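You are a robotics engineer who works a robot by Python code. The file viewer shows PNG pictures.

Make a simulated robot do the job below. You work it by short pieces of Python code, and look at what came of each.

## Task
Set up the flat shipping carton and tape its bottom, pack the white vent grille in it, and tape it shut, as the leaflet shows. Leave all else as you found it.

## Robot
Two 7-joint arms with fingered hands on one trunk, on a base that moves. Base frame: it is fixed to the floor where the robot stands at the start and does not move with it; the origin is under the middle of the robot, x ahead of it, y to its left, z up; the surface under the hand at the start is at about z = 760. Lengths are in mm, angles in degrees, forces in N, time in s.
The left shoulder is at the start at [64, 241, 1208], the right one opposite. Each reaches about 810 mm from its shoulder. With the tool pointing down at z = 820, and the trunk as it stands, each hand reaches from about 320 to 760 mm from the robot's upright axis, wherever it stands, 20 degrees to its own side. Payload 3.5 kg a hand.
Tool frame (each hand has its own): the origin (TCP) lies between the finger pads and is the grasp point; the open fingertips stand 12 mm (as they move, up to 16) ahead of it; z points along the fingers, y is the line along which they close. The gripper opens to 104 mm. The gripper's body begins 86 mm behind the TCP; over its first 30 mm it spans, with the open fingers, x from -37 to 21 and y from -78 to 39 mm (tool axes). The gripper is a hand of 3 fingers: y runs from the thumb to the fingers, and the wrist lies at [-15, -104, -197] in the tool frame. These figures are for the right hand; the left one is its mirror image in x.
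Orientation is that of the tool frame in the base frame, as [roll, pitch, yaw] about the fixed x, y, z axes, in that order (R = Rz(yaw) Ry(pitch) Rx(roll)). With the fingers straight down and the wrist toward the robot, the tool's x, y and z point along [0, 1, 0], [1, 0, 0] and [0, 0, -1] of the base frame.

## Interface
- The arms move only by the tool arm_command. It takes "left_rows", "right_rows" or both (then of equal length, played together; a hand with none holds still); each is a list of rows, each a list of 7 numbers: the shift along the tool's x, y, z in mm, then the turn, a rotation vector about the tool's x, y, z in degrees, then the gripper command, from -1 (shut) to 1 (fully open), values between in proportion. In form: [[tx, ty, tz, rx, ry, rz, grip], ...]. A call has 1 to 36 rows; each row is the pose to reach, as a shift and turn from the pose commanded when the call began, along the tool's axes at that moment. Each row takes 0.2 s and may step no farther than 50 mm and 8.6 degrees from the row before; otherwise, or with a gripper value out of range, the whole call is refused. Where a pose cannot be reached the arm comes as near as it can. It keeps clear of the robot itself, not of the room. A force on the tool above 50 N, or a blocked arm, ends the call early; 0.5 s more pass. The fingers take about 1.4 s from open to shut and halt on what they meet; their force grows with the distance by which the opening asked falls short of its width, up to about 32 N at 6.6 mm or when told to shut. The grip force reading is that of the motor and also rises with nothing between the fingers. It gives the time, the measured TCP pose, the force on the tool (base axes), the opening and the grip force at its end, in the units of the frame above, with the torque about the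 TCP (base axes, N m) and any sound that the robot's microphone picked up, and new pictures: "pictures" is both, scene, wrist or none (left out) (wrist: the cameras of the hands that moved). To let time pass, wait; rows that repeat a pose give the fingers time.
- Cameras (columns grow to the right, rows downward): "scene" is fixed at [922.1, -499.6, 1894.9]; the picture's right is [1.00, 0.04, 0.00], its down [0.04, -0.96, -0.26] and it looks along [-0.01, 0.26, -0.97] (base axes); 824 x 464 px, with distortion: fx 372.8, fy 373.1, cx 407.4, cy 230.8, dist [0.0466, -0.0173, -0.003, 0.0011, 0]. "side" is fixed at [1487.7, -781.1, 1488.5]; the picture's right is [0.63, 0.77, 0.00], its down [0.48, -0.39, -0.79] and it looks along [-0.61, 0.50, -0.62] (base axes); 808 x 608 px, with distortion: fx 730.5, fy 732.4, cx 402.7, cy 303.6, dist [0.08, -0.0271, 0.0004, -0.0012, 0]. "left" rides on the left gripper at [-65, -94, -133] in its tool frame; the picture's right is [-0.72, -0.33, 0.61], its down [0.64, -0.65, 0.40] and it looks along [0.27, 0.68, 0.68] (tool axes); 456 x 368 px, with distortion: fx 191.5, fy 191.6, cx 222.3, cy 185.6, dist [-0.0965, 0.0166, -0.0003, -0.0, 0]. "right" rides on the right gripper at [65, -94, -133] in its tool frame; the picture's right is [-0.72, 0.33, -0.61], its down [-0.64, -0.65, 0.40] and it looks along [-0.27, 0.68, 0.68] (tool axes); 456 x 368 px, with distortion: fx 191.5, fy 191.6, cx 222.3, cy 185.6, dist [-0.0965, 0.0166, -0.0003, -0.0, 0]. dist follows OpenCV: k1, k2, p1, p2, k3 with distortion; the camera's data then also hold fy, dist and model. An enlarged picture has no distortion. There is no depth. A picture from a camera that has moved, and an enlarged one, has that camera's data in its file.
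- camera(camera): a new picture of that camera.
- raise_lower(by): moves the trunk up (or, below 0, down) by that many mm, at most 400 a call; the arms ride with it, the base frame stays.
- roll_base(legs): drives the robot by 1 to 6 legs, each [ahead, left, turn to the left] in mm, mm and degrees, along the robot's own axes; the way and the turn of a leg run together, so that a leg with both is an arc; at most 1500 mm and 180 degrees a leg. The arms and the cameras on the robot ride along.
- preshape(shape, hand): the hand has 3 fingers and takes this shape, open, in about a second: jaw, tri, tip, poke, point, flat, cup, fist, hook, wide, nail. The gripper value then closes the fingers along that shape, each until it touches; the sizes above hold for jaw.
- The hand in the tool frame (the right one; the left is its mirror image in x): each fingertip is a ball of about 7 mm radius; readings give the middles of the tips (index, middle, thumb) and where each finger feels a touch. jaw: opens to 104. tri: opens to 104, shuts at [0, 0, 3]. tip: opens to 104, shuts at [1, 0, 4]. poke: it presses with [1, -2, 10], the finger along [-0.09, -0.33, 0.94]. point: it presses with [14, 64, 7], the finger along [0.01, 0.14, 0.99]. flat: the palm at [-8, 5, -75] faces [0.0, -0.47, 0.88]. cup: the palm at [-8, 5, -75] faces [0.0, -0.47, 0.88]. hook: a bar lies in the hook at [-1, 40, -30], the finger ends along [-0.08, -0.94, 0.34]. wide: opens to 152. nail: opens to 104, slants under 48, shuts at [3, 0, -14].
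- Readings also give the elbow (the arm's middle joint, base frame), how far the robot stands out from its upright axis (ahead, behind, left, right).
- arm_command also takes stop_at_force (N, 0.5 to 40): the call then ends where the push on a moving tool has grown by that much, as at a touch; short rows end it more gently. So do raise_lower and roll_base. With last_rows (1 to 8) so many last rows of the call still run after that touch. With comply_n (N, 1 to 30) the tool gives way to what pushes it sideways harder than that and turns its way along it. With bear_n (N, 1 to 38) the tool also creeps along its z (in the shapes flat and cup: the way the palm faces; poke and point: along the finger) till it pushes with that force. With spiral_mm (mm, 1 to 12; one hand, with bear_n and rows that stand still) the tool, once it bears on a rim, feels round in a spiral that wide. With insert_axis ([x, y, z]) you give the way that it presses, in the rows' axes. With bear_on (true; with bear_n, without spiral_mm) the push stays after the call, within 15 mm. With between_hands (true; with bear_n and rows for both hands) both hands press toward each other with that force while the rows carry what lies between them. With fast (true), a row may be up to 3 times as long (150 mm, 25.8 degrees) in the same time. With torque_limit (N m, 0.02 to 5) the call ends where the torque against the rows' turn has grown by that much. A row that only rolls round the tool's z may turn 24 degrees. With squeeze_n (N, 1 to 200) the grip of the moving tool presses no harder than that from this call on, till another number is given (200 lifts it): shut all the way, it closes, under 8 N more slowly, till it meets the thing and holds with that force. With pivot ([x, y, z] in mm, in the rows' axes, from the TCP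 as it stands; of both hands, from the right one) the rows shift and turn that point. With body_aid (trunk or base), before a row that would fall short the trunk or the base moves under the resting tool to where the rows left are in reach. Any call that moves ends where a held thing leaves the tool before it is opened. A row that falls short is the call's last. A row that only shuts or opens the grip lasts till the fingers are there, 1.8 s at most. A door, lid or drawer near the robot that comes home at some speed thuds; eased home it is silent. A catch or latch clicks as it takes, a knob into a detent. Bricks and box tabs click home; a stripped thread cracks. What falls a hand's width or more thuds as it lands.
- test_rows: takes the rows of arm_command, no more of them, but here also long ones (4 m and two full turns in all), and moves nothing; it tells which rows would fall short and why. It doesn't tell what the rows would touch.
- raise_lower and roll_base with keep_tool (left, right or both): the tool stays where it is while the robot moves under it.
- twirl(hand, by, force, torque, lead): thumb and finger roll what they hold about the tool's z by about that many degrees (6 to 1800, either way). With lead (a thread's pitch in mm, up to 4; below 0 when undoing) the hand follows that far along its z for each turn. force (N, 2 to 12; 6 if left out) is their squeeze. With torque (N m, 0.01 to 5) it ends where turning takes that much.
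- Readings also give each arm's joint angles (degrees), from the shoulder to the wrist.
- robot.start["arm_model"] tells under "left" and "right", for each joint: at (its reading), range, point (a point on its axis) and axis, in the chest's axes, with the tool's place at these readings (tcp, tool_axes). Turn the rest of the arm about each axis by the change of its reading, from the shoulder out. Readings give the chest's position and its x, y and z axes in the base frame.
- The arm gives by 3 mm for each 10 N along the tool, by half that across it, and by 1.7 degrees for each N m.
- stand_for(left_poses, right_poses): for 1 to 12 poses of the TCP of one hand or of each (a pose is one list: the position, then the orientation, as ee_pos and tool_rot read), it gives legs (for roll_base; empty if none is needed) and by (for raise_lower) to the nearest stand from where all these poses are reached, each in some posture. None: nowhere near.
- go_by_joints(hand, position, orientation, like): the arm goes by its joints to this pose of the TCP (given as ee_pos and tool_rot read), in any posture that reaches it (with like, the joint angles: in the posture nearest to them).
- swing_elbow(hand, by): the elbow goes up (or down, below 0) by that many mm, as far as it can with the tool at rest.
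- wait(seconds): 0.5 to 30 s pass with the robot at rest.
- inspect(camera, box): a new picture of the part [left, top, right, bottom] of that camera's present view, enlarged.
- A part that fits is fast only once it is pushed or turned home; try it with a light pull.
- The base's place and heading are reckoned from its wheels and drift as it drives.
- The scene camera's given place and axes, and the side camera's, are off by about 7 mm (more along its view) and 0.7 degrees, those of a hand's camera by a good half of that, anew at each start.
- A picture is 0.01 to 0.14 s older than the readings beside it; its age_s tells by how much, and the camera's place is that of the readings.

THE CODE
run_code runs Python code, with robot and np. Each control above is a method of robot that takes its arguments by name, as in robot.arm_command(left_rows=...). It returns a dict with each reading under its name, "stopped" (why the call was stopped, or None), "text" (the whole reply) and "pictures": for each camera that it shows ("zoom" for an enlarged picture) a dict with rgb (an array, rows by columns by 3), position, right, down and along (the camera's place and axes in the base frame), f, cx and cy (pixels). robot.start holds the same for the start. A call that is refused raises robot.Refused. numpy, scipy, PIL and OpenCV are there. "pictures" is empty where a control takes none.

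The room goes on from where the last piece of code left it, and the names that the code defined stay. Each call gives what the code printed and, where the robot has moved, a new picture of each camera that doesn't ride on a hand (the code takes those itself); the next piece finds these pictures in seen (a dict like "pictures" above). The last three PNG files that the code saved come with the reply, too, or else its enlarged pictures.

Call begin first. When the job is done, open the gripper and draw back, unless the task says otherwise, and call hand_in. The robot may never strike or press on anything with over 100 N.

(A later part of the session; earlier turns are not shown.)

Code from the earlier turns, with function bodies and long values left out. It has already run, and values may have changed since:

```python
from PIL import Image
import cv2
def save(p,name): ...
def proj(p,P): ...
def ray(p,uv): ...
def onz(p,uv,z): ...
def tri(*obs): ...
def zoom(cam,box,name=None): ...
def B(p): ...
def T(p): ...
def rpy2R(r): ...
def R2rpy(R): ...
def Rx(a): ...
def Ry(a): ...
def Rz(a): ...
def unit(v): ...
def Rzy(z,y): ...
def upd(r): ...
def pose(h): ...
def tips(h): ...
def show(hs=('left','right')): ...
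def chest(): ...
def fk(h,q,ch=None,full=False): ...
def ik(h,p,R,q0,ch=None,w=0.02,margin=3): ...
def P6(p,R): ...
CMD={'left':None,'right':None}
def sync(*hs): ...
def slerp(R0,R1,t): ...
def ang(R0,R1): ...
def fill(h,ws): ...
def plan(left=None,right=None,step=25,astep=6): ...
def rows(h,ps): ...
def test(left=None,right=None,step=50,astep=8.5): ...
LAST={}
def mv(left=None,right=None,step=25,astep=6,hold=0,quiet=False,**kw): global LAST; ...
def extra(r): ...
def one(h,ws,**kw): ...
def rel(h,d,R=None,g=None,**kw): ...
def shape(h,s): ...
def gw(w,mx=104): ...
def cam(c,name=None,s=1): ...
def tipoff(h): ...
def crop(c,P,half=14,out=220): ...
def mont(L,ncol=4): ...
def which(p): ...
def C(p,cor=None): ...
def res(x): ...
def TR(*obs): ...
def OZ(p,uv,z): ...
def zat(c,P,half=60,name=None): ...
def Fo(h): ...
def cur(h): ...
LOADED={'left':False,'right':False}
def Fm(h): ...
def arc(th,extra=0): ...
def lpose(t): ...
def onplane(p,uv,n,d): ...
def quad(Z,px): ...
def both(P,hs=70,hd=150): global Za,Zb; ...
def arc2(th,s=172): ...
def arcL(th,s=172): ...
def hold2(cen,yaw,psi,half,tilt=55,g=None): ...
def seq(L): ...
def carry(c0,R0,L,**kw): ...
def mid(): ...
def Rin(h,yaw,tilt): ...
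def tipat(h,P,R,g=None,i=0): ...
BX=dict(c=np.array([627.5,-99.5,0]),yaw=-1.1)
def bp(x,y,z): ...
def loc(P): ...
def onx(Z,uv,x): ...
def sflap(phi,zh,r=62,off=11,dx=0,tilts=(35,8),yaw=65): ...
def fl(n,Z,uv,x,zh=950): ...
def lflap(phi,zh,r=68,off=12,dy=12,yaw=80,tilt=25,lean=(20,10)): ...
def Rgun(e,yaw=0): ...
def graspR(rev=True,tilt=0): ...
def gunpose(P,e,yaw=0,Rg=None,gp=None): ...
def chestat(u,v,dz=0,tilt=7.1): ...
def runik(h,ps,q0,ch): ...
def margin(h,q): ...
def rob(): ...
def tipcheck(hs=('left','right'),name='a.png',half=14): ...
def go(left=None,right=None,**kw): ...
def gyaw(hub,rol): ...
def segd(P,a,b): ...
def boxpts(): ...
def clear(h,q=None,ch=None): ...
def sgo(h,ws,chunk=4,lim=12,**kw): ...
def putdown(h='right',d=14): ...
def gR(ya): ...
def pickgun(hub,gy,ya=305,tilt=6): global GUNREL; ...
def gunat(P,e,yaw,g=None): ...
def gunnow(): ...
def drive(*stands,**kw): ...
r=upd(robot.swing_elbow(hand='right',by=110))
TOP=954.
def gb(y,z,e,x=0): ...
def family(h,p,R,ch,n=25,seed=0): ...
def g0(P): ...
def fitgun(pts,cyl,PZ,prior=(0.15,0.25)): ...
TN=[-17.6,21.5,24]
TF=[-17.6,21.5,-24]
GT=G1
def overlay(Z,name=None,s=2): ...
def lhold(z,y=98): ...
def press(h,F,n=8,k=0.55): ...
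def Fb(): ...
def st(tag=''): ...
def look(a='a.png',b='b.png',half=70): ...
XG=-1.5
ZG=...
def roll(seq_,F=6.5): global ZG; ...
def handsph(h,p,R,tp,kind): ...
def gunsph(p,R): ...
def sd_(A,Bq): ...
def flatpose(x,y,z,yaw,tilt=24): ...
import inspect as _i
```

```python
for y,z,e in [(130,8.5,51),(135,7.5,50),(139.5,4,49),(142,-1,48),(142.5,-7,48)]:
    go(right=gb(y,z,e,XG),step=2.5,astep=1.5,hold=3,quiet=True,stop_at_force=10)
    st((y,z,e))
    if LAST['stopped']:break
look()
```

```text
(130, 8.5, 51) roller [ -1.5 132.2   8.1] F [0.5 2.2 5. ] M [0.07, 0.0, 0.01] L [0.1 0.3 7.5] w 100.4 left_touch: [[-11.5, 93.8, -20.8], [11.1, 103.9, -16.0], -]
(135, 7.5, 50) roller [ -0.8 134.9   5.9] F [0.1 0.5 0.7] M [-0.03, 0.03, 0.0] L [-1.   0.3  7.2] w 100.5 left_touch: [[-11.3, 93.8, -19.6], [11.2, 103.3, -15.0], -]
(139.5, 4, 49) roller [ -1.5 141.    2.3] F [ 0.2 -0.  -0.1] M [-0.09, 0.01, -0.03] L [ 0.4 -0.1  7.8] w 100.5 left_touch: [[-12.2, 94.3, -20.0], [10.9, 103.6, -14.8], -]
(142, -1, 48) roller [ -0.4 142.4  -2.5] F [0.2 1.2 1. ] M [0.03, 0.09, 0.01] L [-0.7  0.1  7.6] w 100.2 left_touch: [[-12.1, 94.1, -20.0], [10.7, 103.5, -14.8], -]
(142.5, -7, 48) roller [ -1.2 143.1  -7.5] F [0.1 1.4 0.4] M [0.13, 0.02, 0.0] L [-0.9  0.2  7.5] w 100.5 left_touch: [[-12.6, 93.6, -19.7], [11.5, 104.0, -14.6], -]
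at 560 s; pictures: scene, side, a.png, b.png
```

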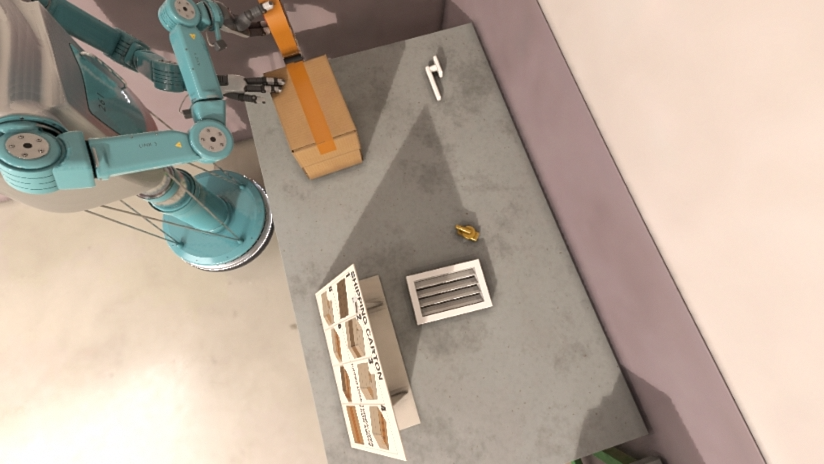

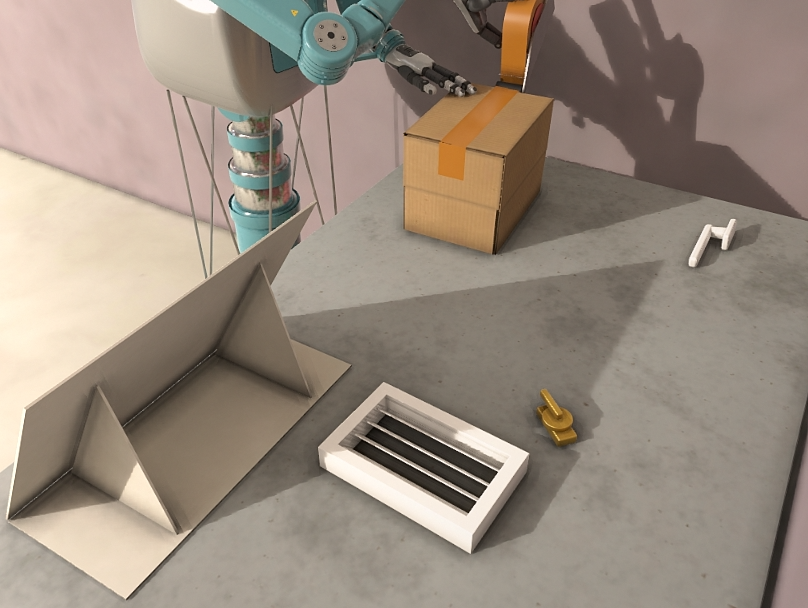

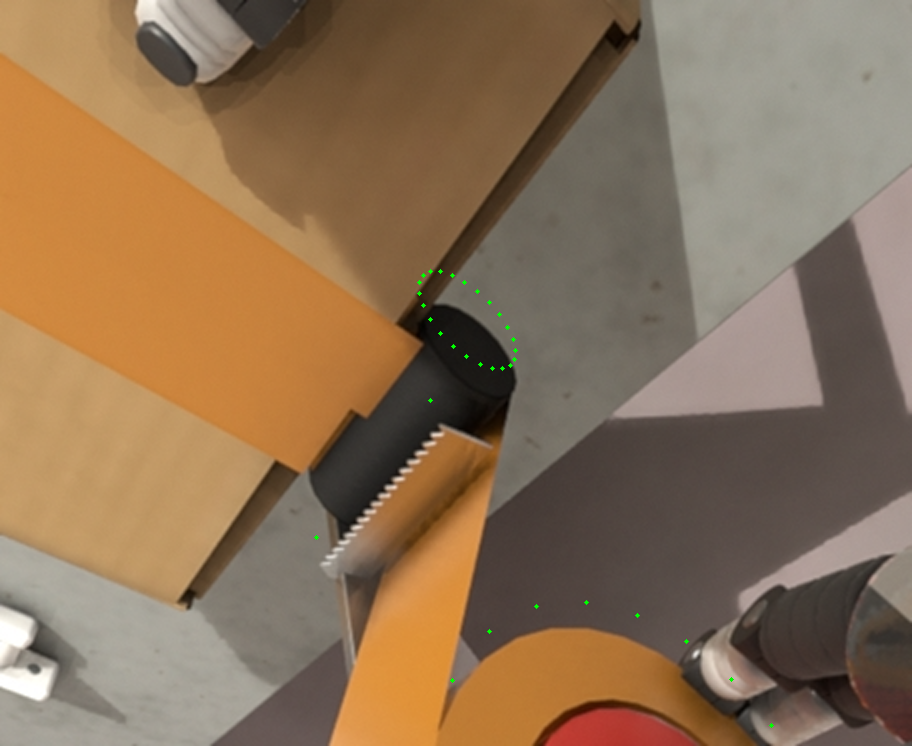

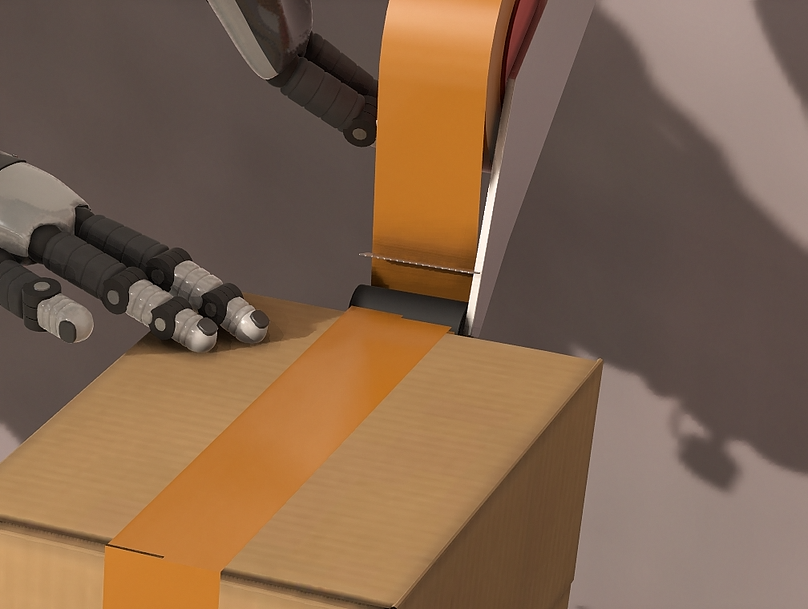

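```python
YG=140.5
def down(zs,e=48,F=4):
    global YG
    for z in zs:
        go(right=gb(YG,z,e,XG),step=2.5,astep=1.5,hold=3,quiet=True,stop_at_force=10)
        st((round(YG,1),z,e))
        if LAST['stopped']:return False
        YG-=np.clip((F-Fb()[1])*0.5,-1.2,1.2)
    return True
down([-9,-14,-21,-29,-37])
look()
```

```text
(140.5, -9, 48) roller [ -0.7 142.7 -10.7] F [0.2 2.8 0.4] M [0.23, 0.04, -0.01] L [-0.4  0.   8.3] w 100.5 left_touch: [[-12.2, 94.7, -19.6], [11.5, 102.9, -13.7], -]
(np.float64(139.9), -14, 48) roller [  0.3 141.6 -14.3] F [0.3 2.9 0.2] M [0.24, 0.04, 0.01] L [-0.2 -0.7  5.7] w 100.0 left_touch: [[-12.6, 95.2, -20.7], [11.0, 105.0, -16.3], -]
(np.float64(139.4), -21, 48) roller [ -0.  142.2 -22.1] F [0.1 4.  0.4] M [0.37, 0.01, -0.02] L [ 0.4 -0.5  7.4] w 100.4 left_touch: [[-11.5, 93.8, -20.2], [11.0, 104.0, -14.9], -] | heard: rip
(np.float64(139.3), -29, 48) roller [  1.1 141.9 -29.5] F [0.2 3.5 0.2] M [0.22, 0.01, -0.04] L [ 0.9 -1.5  7.6] w 100.1 left_touch: [[-11.6, 93.8, -20.2], [10.4, 103.9, -15.4], -]
(np.float64(139.1), -37, 48) roller [ -1.2 141.1 -37.9] F [0.1 1.8 0.2] M [0.11, 0.03, 0.01] L [-1.  -1.2  7.5] w 99.8 left_touch: [[-11.9, 93.9, -19.9], [10.7, 104.1, -15.1], -]
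at 568 s; pictures: scene, side, a.png, b.png
```

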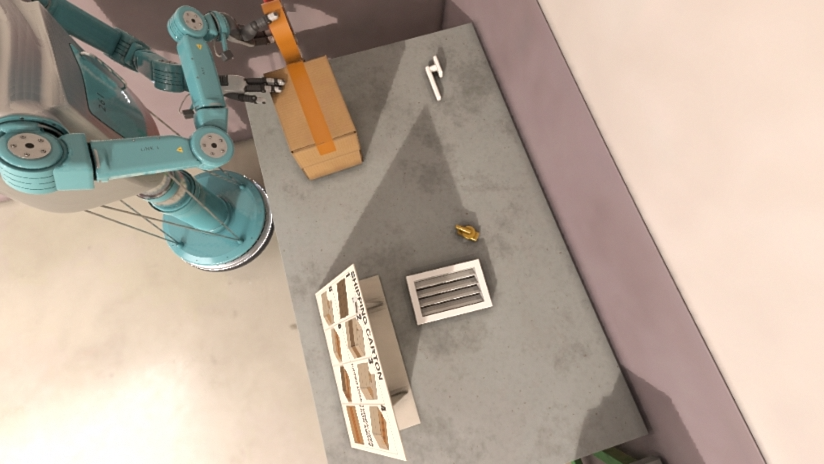

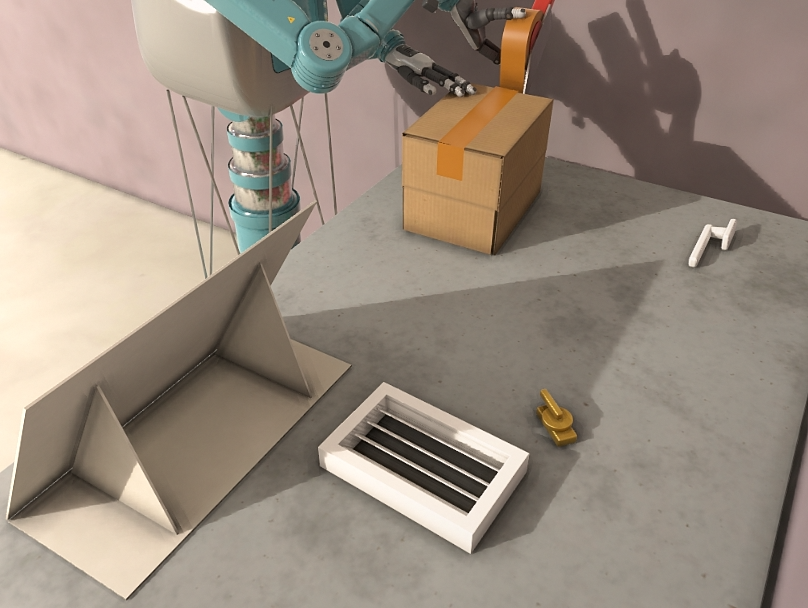

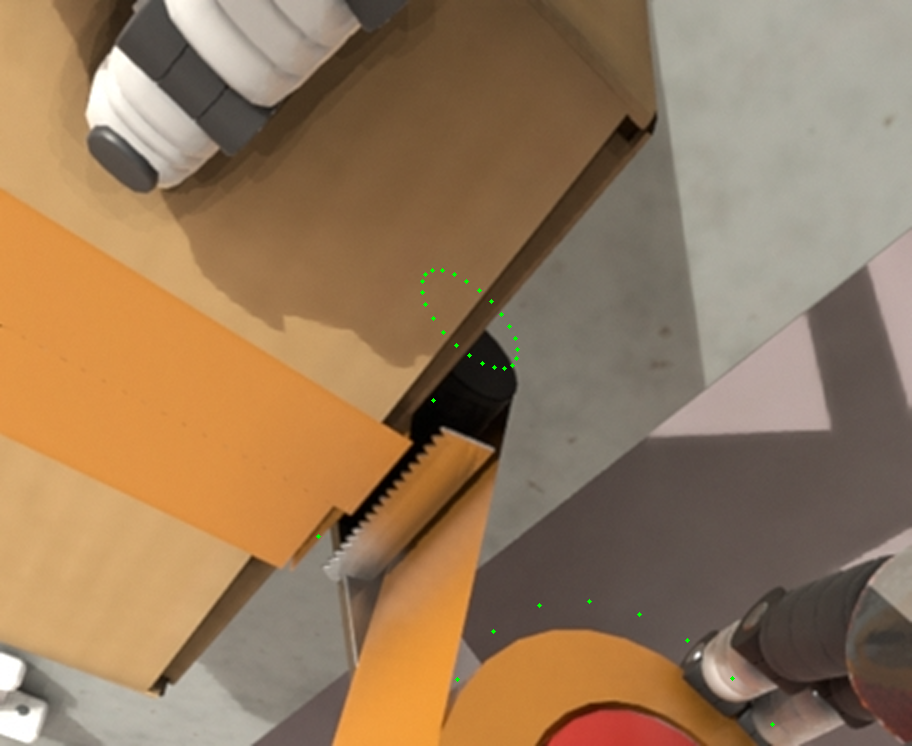

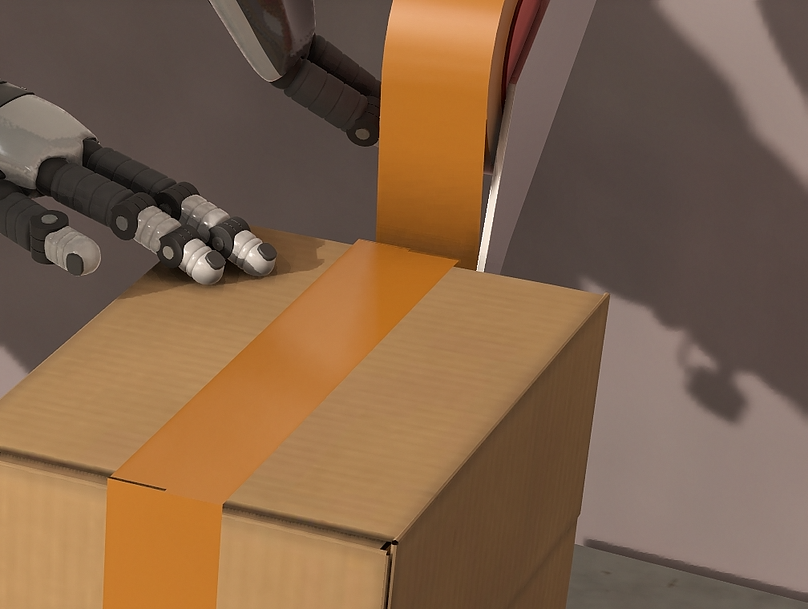

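```python
press('left',11)
down([-40,-46,-52,-57],F=3.5)
r=robot.camera('left');Image.fromarray(r['pictures']['left']['rgb']).resize((912,736)).save('c.png')
look()
```

```text
left [484.3 -24.3 894.7] [ 0.8 -2.  10.8]
(np.float64(138.0), -40, 48) roller [ -0.5 140.4 -39.8] F [-0.2  3.4  0.7] M [0.31, 0.05, -0.03] L [ 0.9 -1.9 11.4] w 99.9 left_touch: [[-12.8, 94.0, -19.4], [10.6, 104.8, -15.3], -]
(np.float64(138.0), -46, 48) roller [ -0.2 141.5 -46. ] F [-0.   3.8 -0.1] M [0.27, 0.06, -0.03] L [ 0.1 -2.2 10.8] w 99.9 left_touch: [[-12.4, 94.4, -19.6], [10.8, 104.1, -14.4], -]
(np.float64(138.1), -52, 48) roller [ -0.5 141.  -52.1] F [0.1 4.1 0.5] M [0.3, -0.0, 0.02] L [ 1.  -2.1 11. ] w 99.8 left_touch: [[-11.8, 94.2, -19.7], [11.6, 103.1, -14.3], -] | heard: rip
(np.float64(138.4), -57, 48) roller [ -0.6 141.3 -58. ] F [0.  2.5 0.3] M [0.21, -0.01, 0.0] L [-0.3 -1.9 11.1] w 99.7 left_touch: [[-12.0, 93.3, -20.7], [10.1, 104.5, -14.7], -]
Traceback (most recent call last):
  File "code101", line 3, in <module>
    r=robot.camera('left');Image.fromarray(r['pictures']['left']['rgb']).resize((912,736)).save('c.png')
TypeError: Robot.__getattr__.<locals>.call() takes 0 positional arguments but 1 was given
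at 578 s; pictures: scene, side
```

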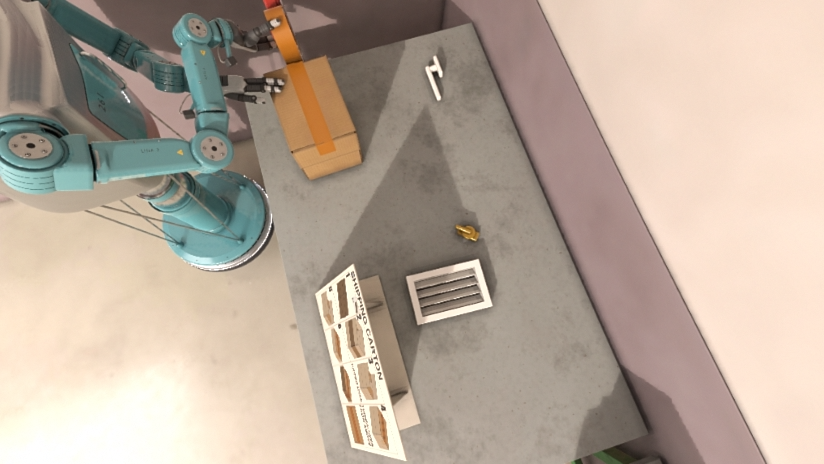

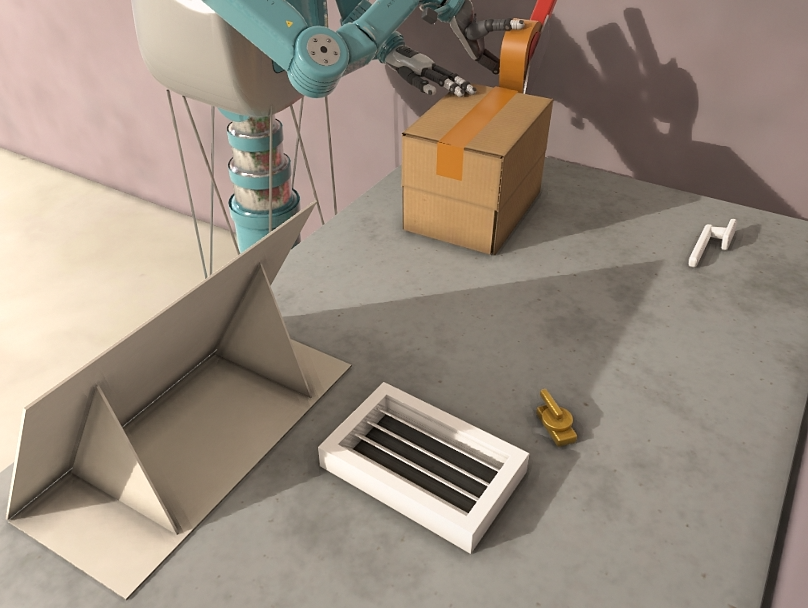

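```python
print(GT)
look()
```

```text
{'R': array([[ 0.9,  0.4, -0.1],
       [ 0.4, -0.9,  0.1],
       [-0. , -0.1, -1. ]]), 'p': array([96.8, 79.8,  5.7])}
at 578 s; pictures: a.png, b.png
```

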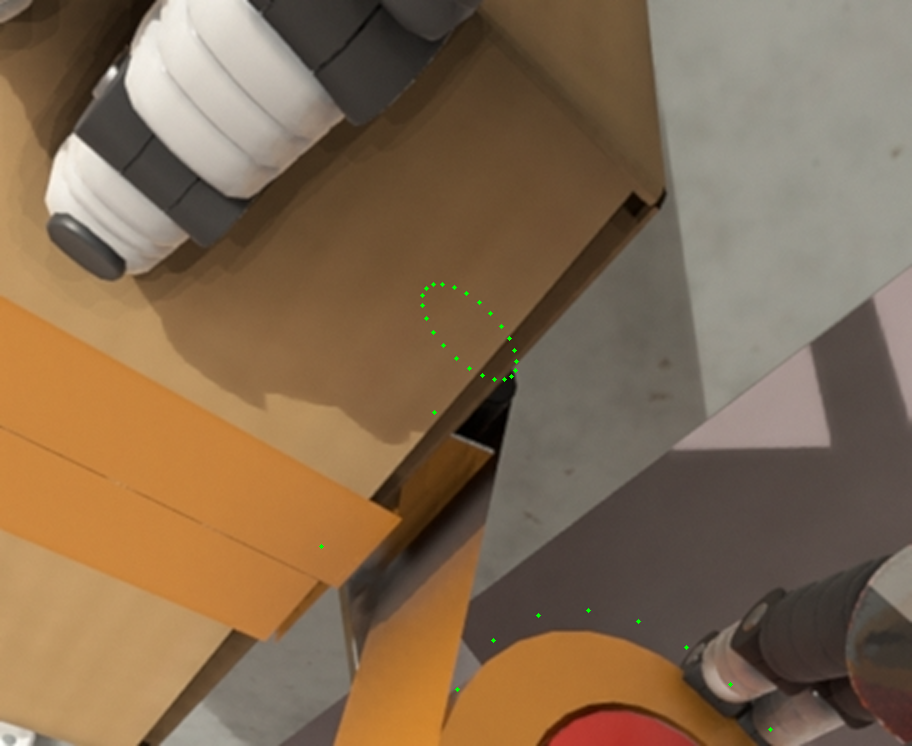

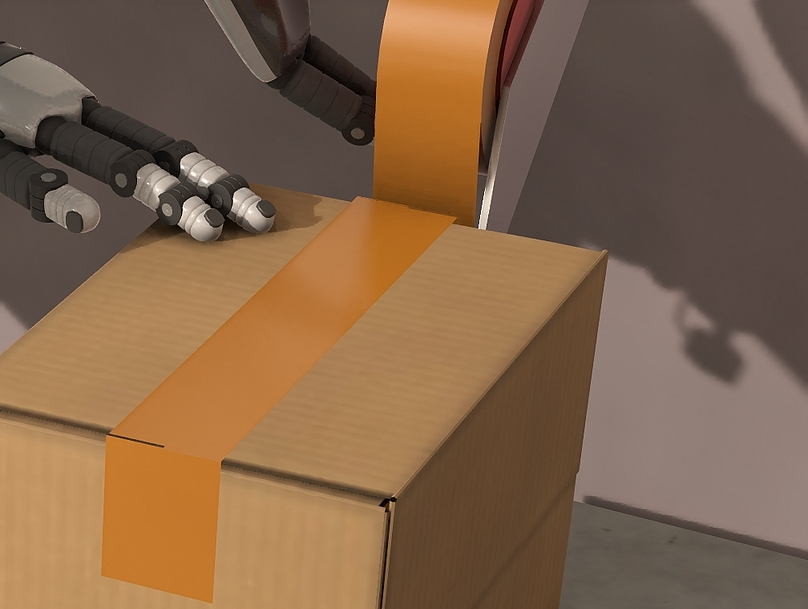

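```python
print(TN,TF)
for e in (48,55,60,65,70,75,80,85):
    Rg=Rgun(e,0);b=Rg@((np.array(TN)+np.array(TF))/2);c=Rg@[-118,25.7,0]
    out=[]
    for z in(-50,-57,-65,-72,-80):
        cc=np.array([12+c[1],z+c[2]]) # relative to edge
        out.append(round(np.linalg.norm(cc)-55 if cc[1]>0 else cc[0]-55,1))
    print(e,'blade dy,dz',b[1:].round(1),'roll',c[1:].round(1),'clear',out)
# hand clearance to box
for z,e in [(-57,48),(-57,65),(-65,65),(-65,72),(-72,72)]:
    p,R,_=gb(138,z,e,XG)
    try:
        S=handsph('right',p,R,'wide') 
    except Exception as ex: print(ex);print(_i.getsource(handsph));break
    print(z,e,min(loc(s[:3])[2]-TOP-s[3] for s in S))
```

```text
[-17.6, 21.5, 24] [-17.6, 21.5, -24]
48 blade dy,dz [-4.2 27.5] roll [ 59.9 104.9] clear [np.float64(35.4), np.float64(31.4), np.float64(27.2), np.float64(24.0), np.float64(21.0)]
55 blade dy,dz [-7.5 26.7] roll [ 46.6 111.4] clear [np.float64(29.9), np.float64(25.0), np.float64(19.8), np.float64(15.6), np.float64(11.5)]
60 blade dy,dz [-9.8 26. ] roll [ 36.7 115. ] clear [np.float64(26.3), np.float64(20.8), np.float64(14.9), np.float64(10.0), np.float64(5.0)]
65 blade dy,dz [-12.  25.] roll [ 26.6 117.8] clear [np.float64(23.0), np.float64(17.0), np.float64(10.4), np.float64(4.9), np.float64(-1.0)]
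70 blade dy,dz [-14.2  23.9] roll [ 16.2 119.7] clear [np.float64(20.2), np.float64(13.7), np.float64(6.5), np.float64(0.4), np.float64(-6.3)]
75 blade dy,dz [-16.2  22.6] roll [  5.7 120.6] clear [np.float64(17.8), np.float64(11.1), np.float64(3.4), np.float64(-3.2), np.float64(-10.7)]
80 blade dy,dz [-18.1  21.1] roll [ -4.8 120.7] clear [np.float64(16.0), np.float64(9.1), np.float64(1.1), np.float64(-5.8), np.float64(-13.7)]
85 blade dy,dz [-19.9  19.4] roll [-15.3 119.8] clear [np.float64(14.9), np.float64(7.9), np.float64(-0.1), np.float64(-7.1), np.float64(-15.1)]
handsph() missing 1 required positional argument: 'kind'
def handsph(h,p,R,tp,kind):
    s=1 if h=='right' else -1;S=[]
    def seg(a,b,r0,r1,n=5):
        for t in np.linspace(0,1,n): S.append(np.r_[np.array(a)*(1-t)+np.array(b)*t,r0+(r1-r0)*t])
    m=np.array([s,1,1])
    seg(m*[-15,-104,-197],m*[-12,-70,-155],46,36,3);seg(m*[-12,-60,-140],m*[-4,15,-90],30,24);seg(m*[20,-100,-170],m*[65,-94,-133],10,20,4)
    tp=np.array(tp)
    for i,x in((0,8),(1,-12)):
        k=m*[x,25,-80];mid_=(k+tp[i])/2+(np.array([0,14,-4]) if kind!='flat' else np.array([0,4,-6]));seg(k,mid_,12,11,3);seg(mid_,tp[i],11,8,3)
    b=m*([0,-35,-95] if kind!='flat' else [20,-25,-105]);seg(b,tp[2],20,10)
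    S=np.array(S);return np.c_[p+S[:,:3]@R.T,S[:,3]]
at 578 s; pictures: none, as the robot has not moved
```

```python
def tipsT(h):
    p,R=pose(h);return (np.array(tips(h))-p)@R
pl,Rl=pose('left');SL=handsph('left',pl,Rl,tipsT('left'),'flat');tr=tipsT('right');print(tr)
for z,e in [(-57,48),(-68,48),(-68,60),(-68,66),(-68,72),(-66,76)]:
    p,R,_=gb(138,z,e,XG);S=handsph('right',p,R,tr,'wide')
    print(z,e,'low',round(min(loc(s[:3])[2]-TOP-s[3] for s in S),1),'hand-hand',sd_(S,SL))
print(test(right=[gb(138,-68,48,XG),gb(138,-68,66,XG),gb(141,-68,74,XG)]))
```

```text
[[  6.5  64.4  -1. ]
 [-13.   61.5   4.6]
 [ -0.4 -54.9   1.6]]
-57 48 low -13.8 hand-hand 49.59229716599455
-68 48 low -24.8 hand-hand 41.57184772979525
-68 60 low -10.2 hand-hand 33.021866076036005
-68 66 low -3.9 hand-hand 25.353716717882477
-68 72 low 1.5 hand-hand 18.43988497313812
-66 76 low 6.4 hand-hand 15.980589323484708
every row is in reach
right fingertips at the last pose, as now bent (base frame): [[541.0, 279.0, 965.0], [541.0, 290.0, 981.0], [585.0, 204.0, 1046.0]]
at 578 s; pictures: scene, side
```

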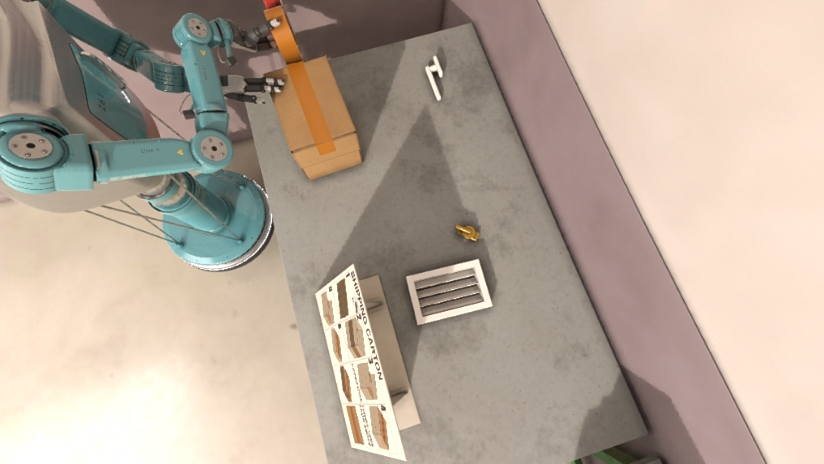

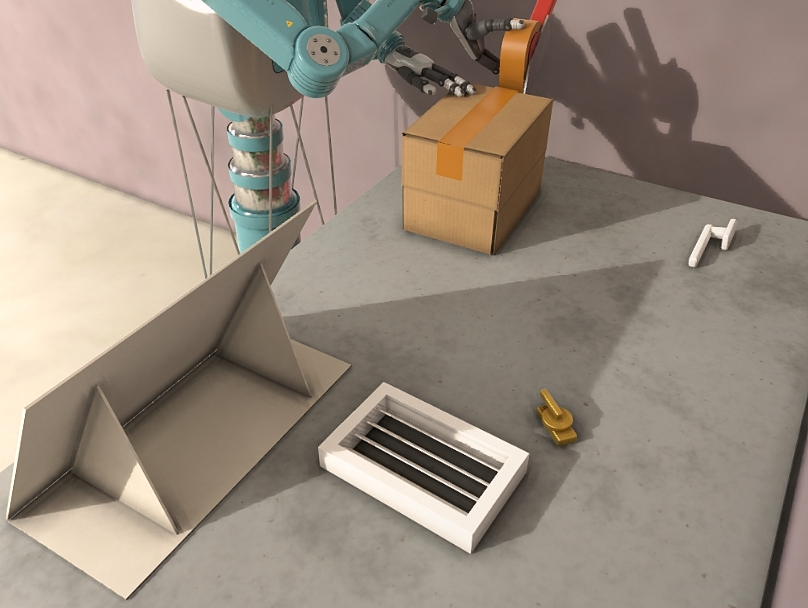

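```python
down([-62,-68],F=3.5)
for e in (53,58,62,65,68):
    go(right=gb(YG,-68,e,XG),step=3.5,astep=1.5,hold=3,quiet=True,stop_at_force=8)
    st((round(YG,1),e))
    if LAST['stopped'] or 'heard' in extra(LAST) and 'rip' not in extra(LAST):break
look()
```

```text
(np.float64(137.9), -62, 48) roller [ -1.7 141.4 -63.3] F [0.  3.2 0.4] M [0.28, 0.01, -0.04] L [ 0.1 -1.8 11.2] w 99.7 left_touch: [[-12.1, 95.0, -20.4], [10.9, 104.0, -14.9], -]
(np.float64(137.8), -68, 48) roller [ -0.9 139.9 -69. ] F [-0.3  3.5  0.2] M [0.31, 0.0, -0.03] L [ 0.9 -1.5 11.3] w 100.0 left_touch: [[-11.5, 94.1, -19.7], [10.6, 104.1, -15.4], -]
(np.float64(137.8), 53) roller [ -0.9 140.7 -68.4] F [-0.2  3.4  0. ] M [0.33, 0.07, -0.07] L [ 0.8 -1.2 11. ] w 100.0 left_touch: [[-11.8, 93.8, -19.4], [10.5, 103.8, -15.2], -]
(np.float64(137.8), 58) roller [ -1.1 139.9 -69.3] F [0.2 3.9 0.8] M [0.4, 0.03, -0.04] L [ 0.8 -1.8 11. ] w 100.4 left_touch: [[-11.9, 93.6, -19.7], [10.9, 104.3, -15.3], -]
(np.float64(137.8), 62) roller [ -0.1 142.4 -69.2] F [0.1 3.4 0.2] M [0.37, 0.03, -0.03] L [ 0.5 -1.7 11. ] w 100.4 left_touch: [[-11.7, 93.3, -20.1], [11.6, 104.5, -15.3], -]
(np.float64(137.8), 65) roller [ -0.6 143.3 -68.3] F [0.5 6.3 0.4] M [0.34, 0.02, -0.08] L [ 0.7 -1.6 10.8] w 100.4 left_touch: [[-12.3, 94.2, -20.2], [11.1, 104.3, -15.2], -] | heard: snap
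at 587 s; pictures: scene, side, a.png, b.png
```

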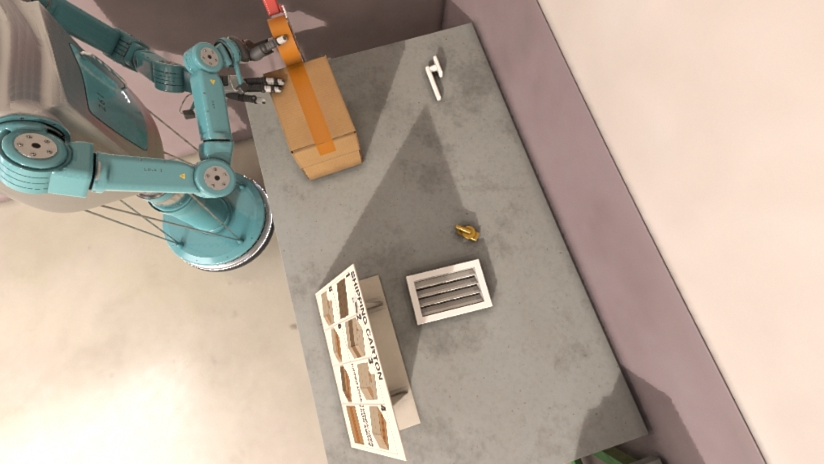

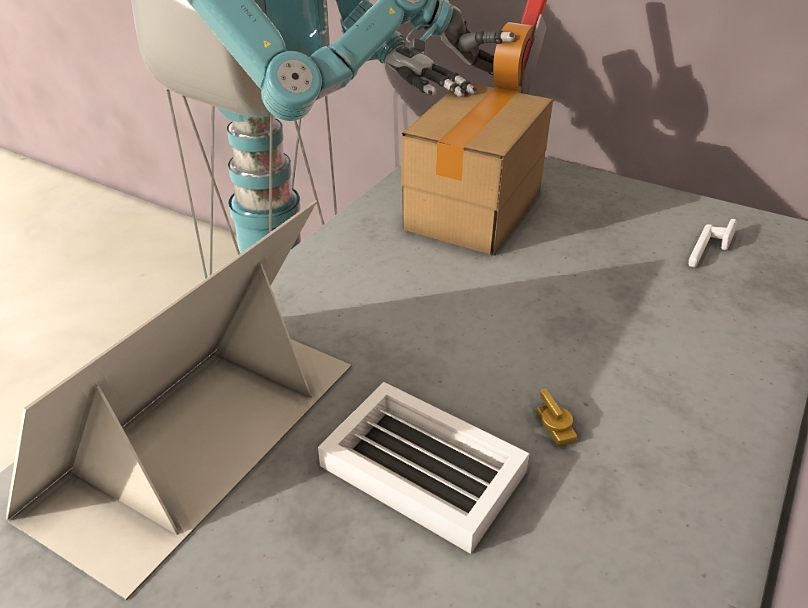

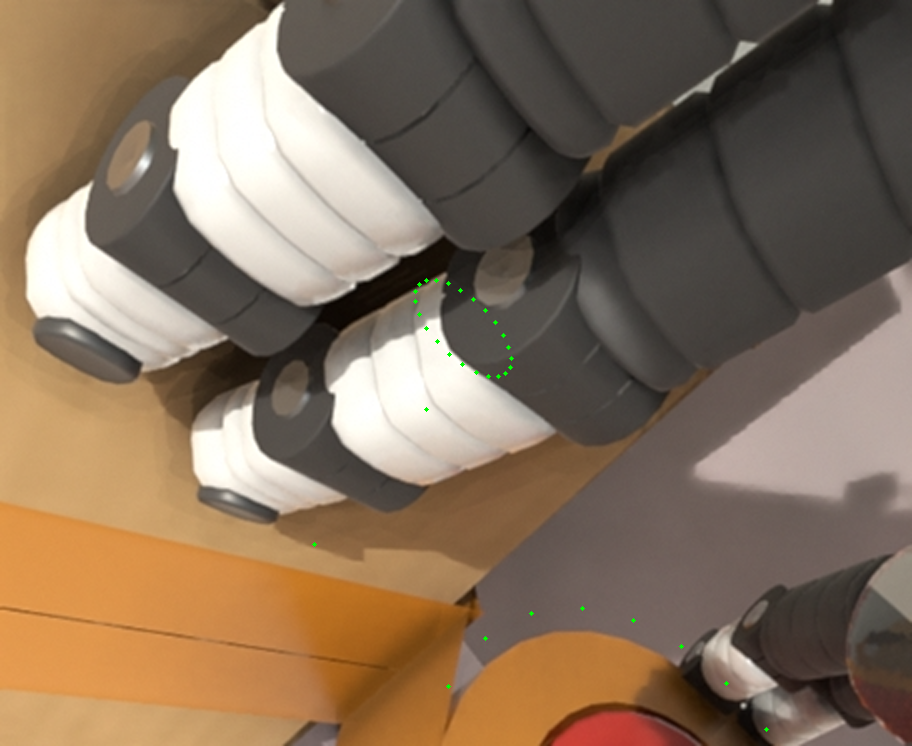

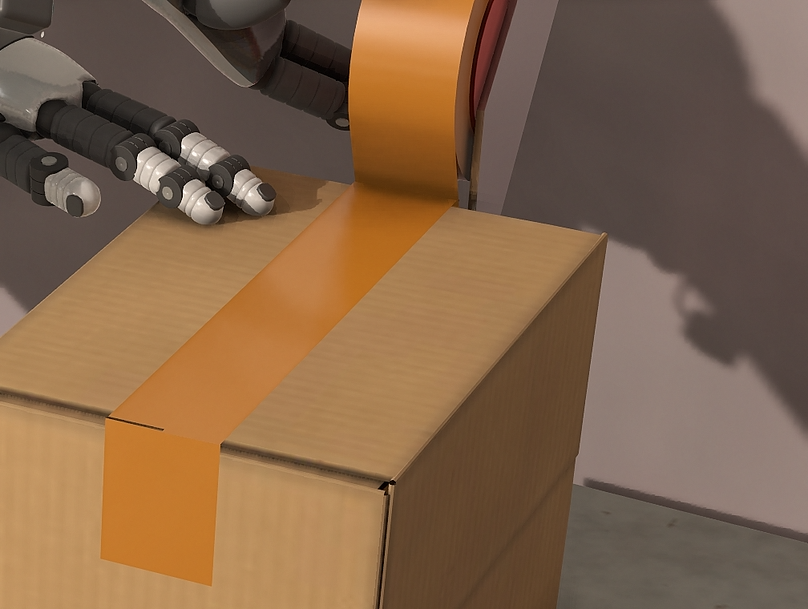

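```python
go(right=gb(152,-68,65,XG),step=4,hold=2,quiet=True,stop_at_force=8);st()
go(right=[gb(165,-64,55,XG),gb(185,-55,40,XG)],step=8,astep=3,hold=2,quiet=True,stop_at_force=8);st()
print(clear('right'))
cam('right','c.png',2)
look()
```

```text
roller [ -0.8 152.5 -69.6] F [-0.2 -0.1  0.5] M [-0.05, 0.02, -0.02] L [-0.  -1.3 10. ] w 99.8 left_touch: [[-10.9, 93.8, -20.9], [12.1, 104.9, -14.9], -]
 roller [ -0.9 186.  -55.5] F [ 0.2 -0.   0.1] M [-0.05, 0.04, -0.01] L [ 0.5 -0.7 12.4] w 100.4 left_touch: [[-12.2, 93.3, -19.2], [10.5, 103.2, -13.5], -]
{'leaf': 436, 'box': 143, 'wall': 313, 'table': 260}
at 593 s; pictures: scene, side, c.png, a.png, b.png
```

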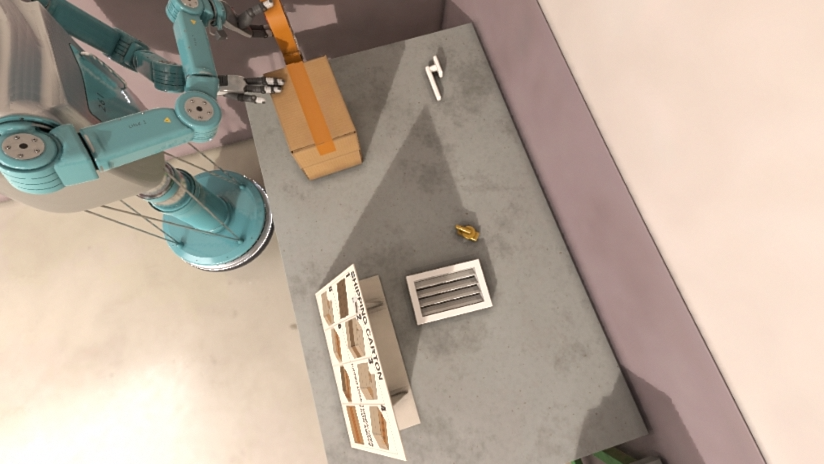

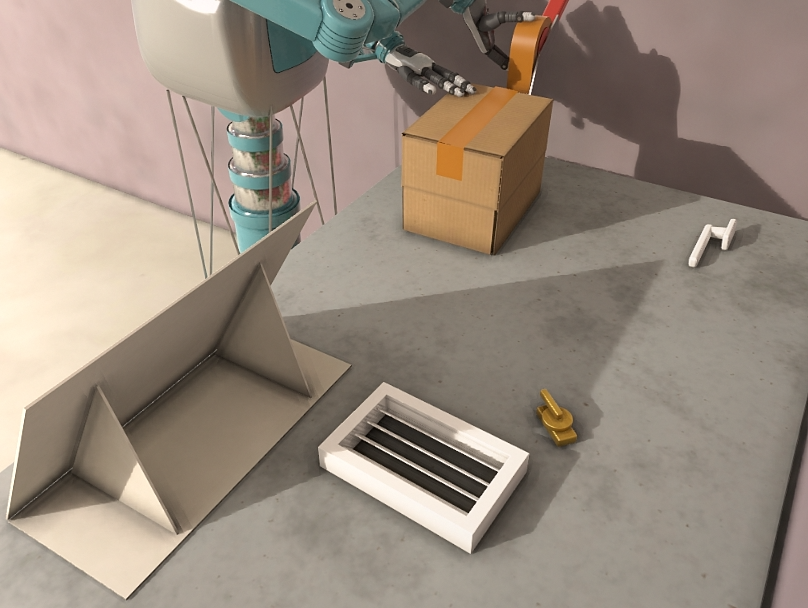

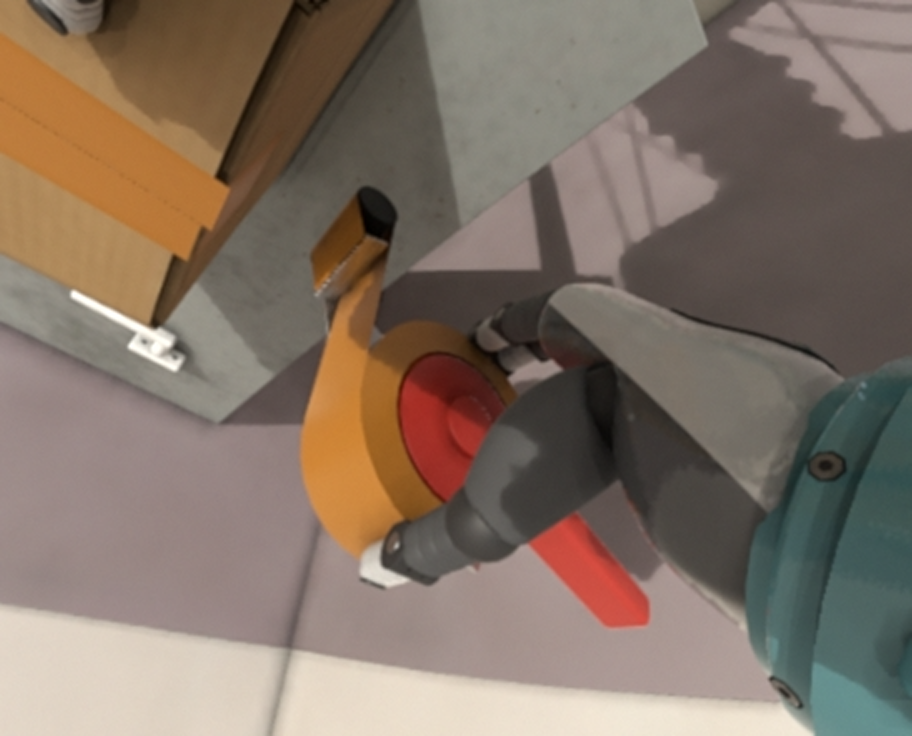

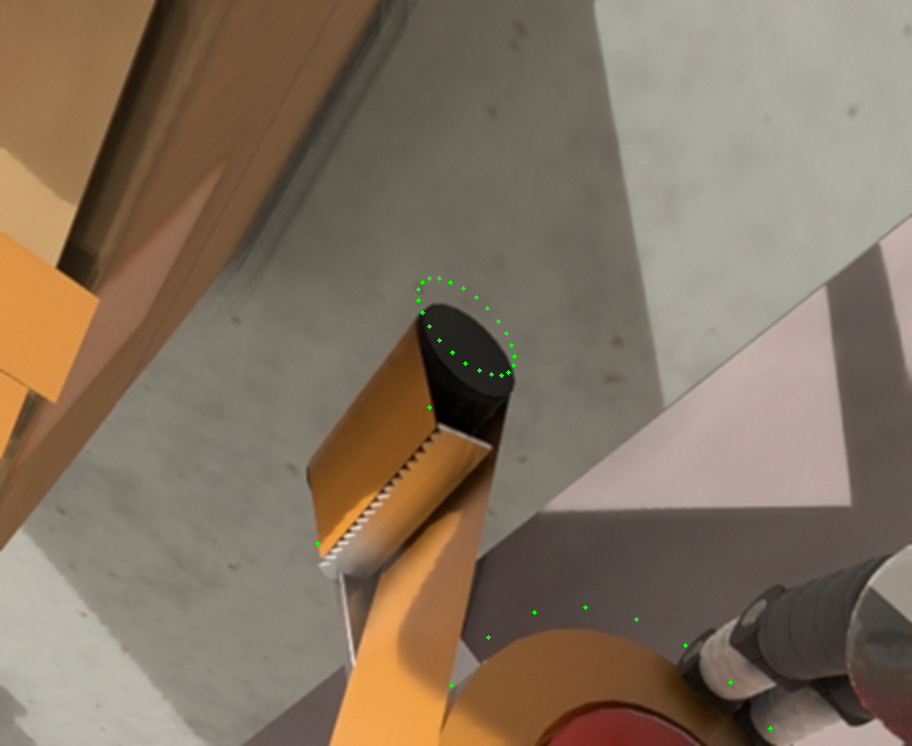

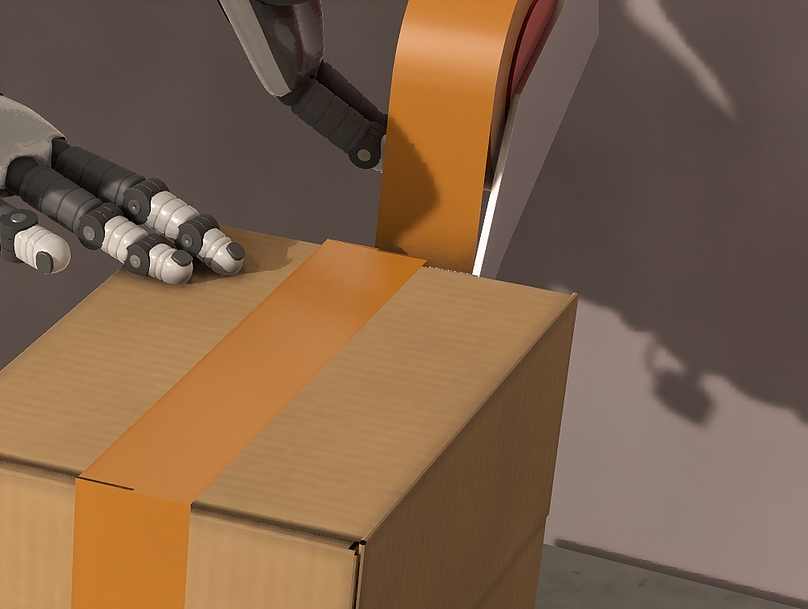

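```python
go(right=[gb(215,-55,35,XG)],step=10,astep=3,hold=2,quiet=True,stop_at_force=8);st()
Z=zat('right',bp(0,131,TOP-30),50,'a.png');print(Z['rgb'].shape)
for P in ([-24,131,0],[24,131,0],[-24,131,-45],[24,131,-45],[-93,131,0],[-93,131,-103],[93,131,0],[93,131,-103]):print(P,proj(C(Z),bp(P[0],P[1],TOP+P[2])))
save(cv2.resize(Z['rgb'],None,fx=2,fy=2,interpolation=cv2.INTER_CUBIC),'a.png')
```

```text
 roller [ -1.  216.  -55.4] F [-0.   0.2  0. ] M [-0.06, 0.04, 0.02] L [ 0.7 -0.6 11. ] w 100.4 left_touch: [[-12.5, 94.3, -20.6], [10.9, 103.9, -14.9], -]
(373, 456, 3)
[-24, 131, 0] [[166.5 139.6]]
[24, 131, 0] [[146.4 308. ]]
[-24, 131, -45] [[297.7 100.2]]
[24, 131, -45] [[258.8 246.9]]
[-93, 131, 0] [[ 224.  -340.1]]
[-93, 131, -103] [[ 506.3 -203.5]]
[93, 131, 0] [[128.5 457.3]]
[93, 131, -103] [[309.4 322. ]]
at 596 s; pictures: scene, side, a.png
```

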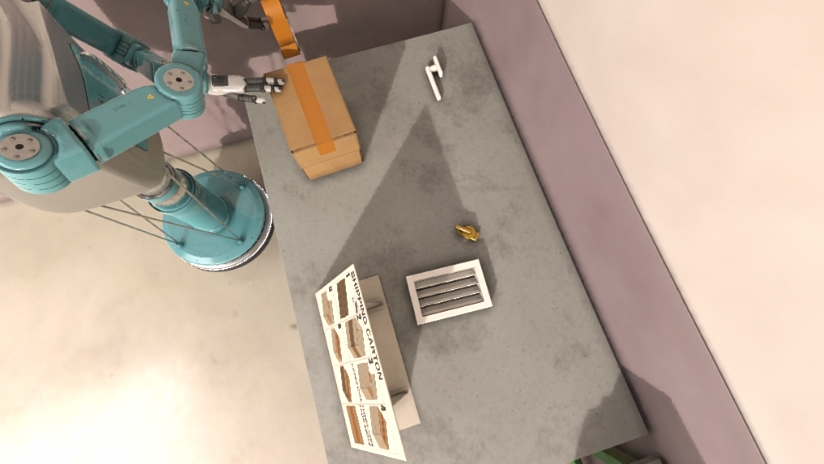

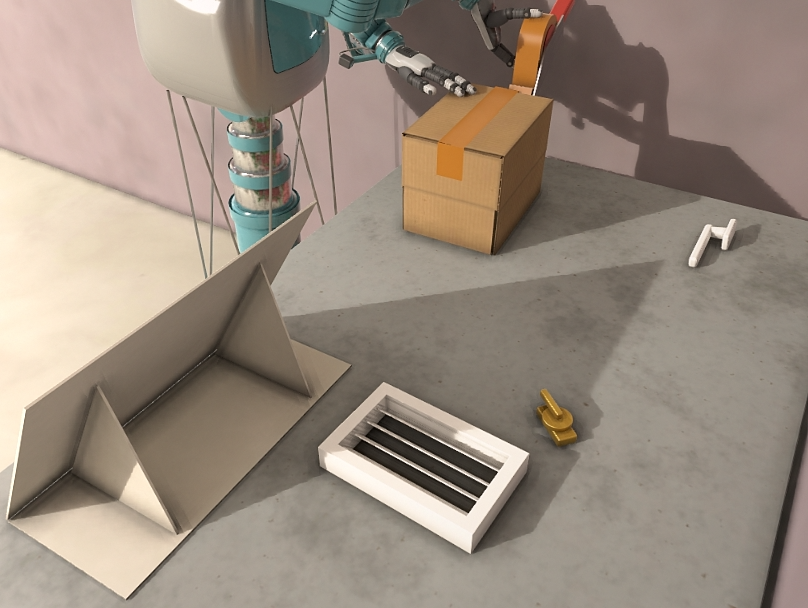

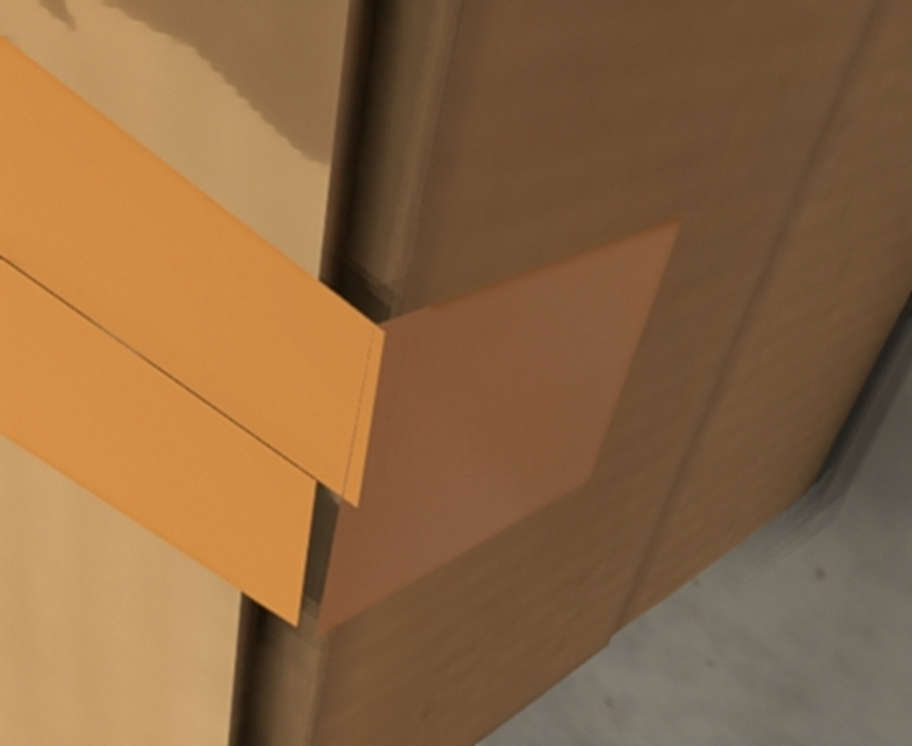

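```python
n=Rz(BX['yaw'])[:,1];d=bp(0,130,0)@n
for uv in [(340,111),(295,240),(191,164),(160,317)]:print(loc(onplane(Z,uv,n,d))-[0,0,TOP])
rel('left',[0,0,25],step=6,quiet=True);LOADED['left']=False;CMD['left']=None
show(['left','right'])
```

```text
[-14.6 130.  -71.7]
[ 32.6 130.  -68.9]
[-14.4 130.  -10.3]
[ 32.7 130.   -7.3]
left p [483.1 -23.9 913. ] z [0.4, -0.05, -0.91] y [0.91, -0.11, 0.4] F [ 0.5  0.  -0.6] M [-0.03, -0.02, 0.04] w 96.1 gf 0.1 q [25, 5, -57, 118, -23, -78, 43] elb [170.0, 220.0, 931.0]
right p [598.  193.8 995.6] z [0.99, 0.15, -0.05] y [-0.08, 0.18, -0.98] F [-0.9 -0.  -4.2] M [-0.06, 0.05, -0.01] w 100.4 gf 31.9 q [76, -18, -84, 62, 18, -76, -90] elb [372.0, -117.0, 1118.0]
at 597 s; pictures: scene, side
```

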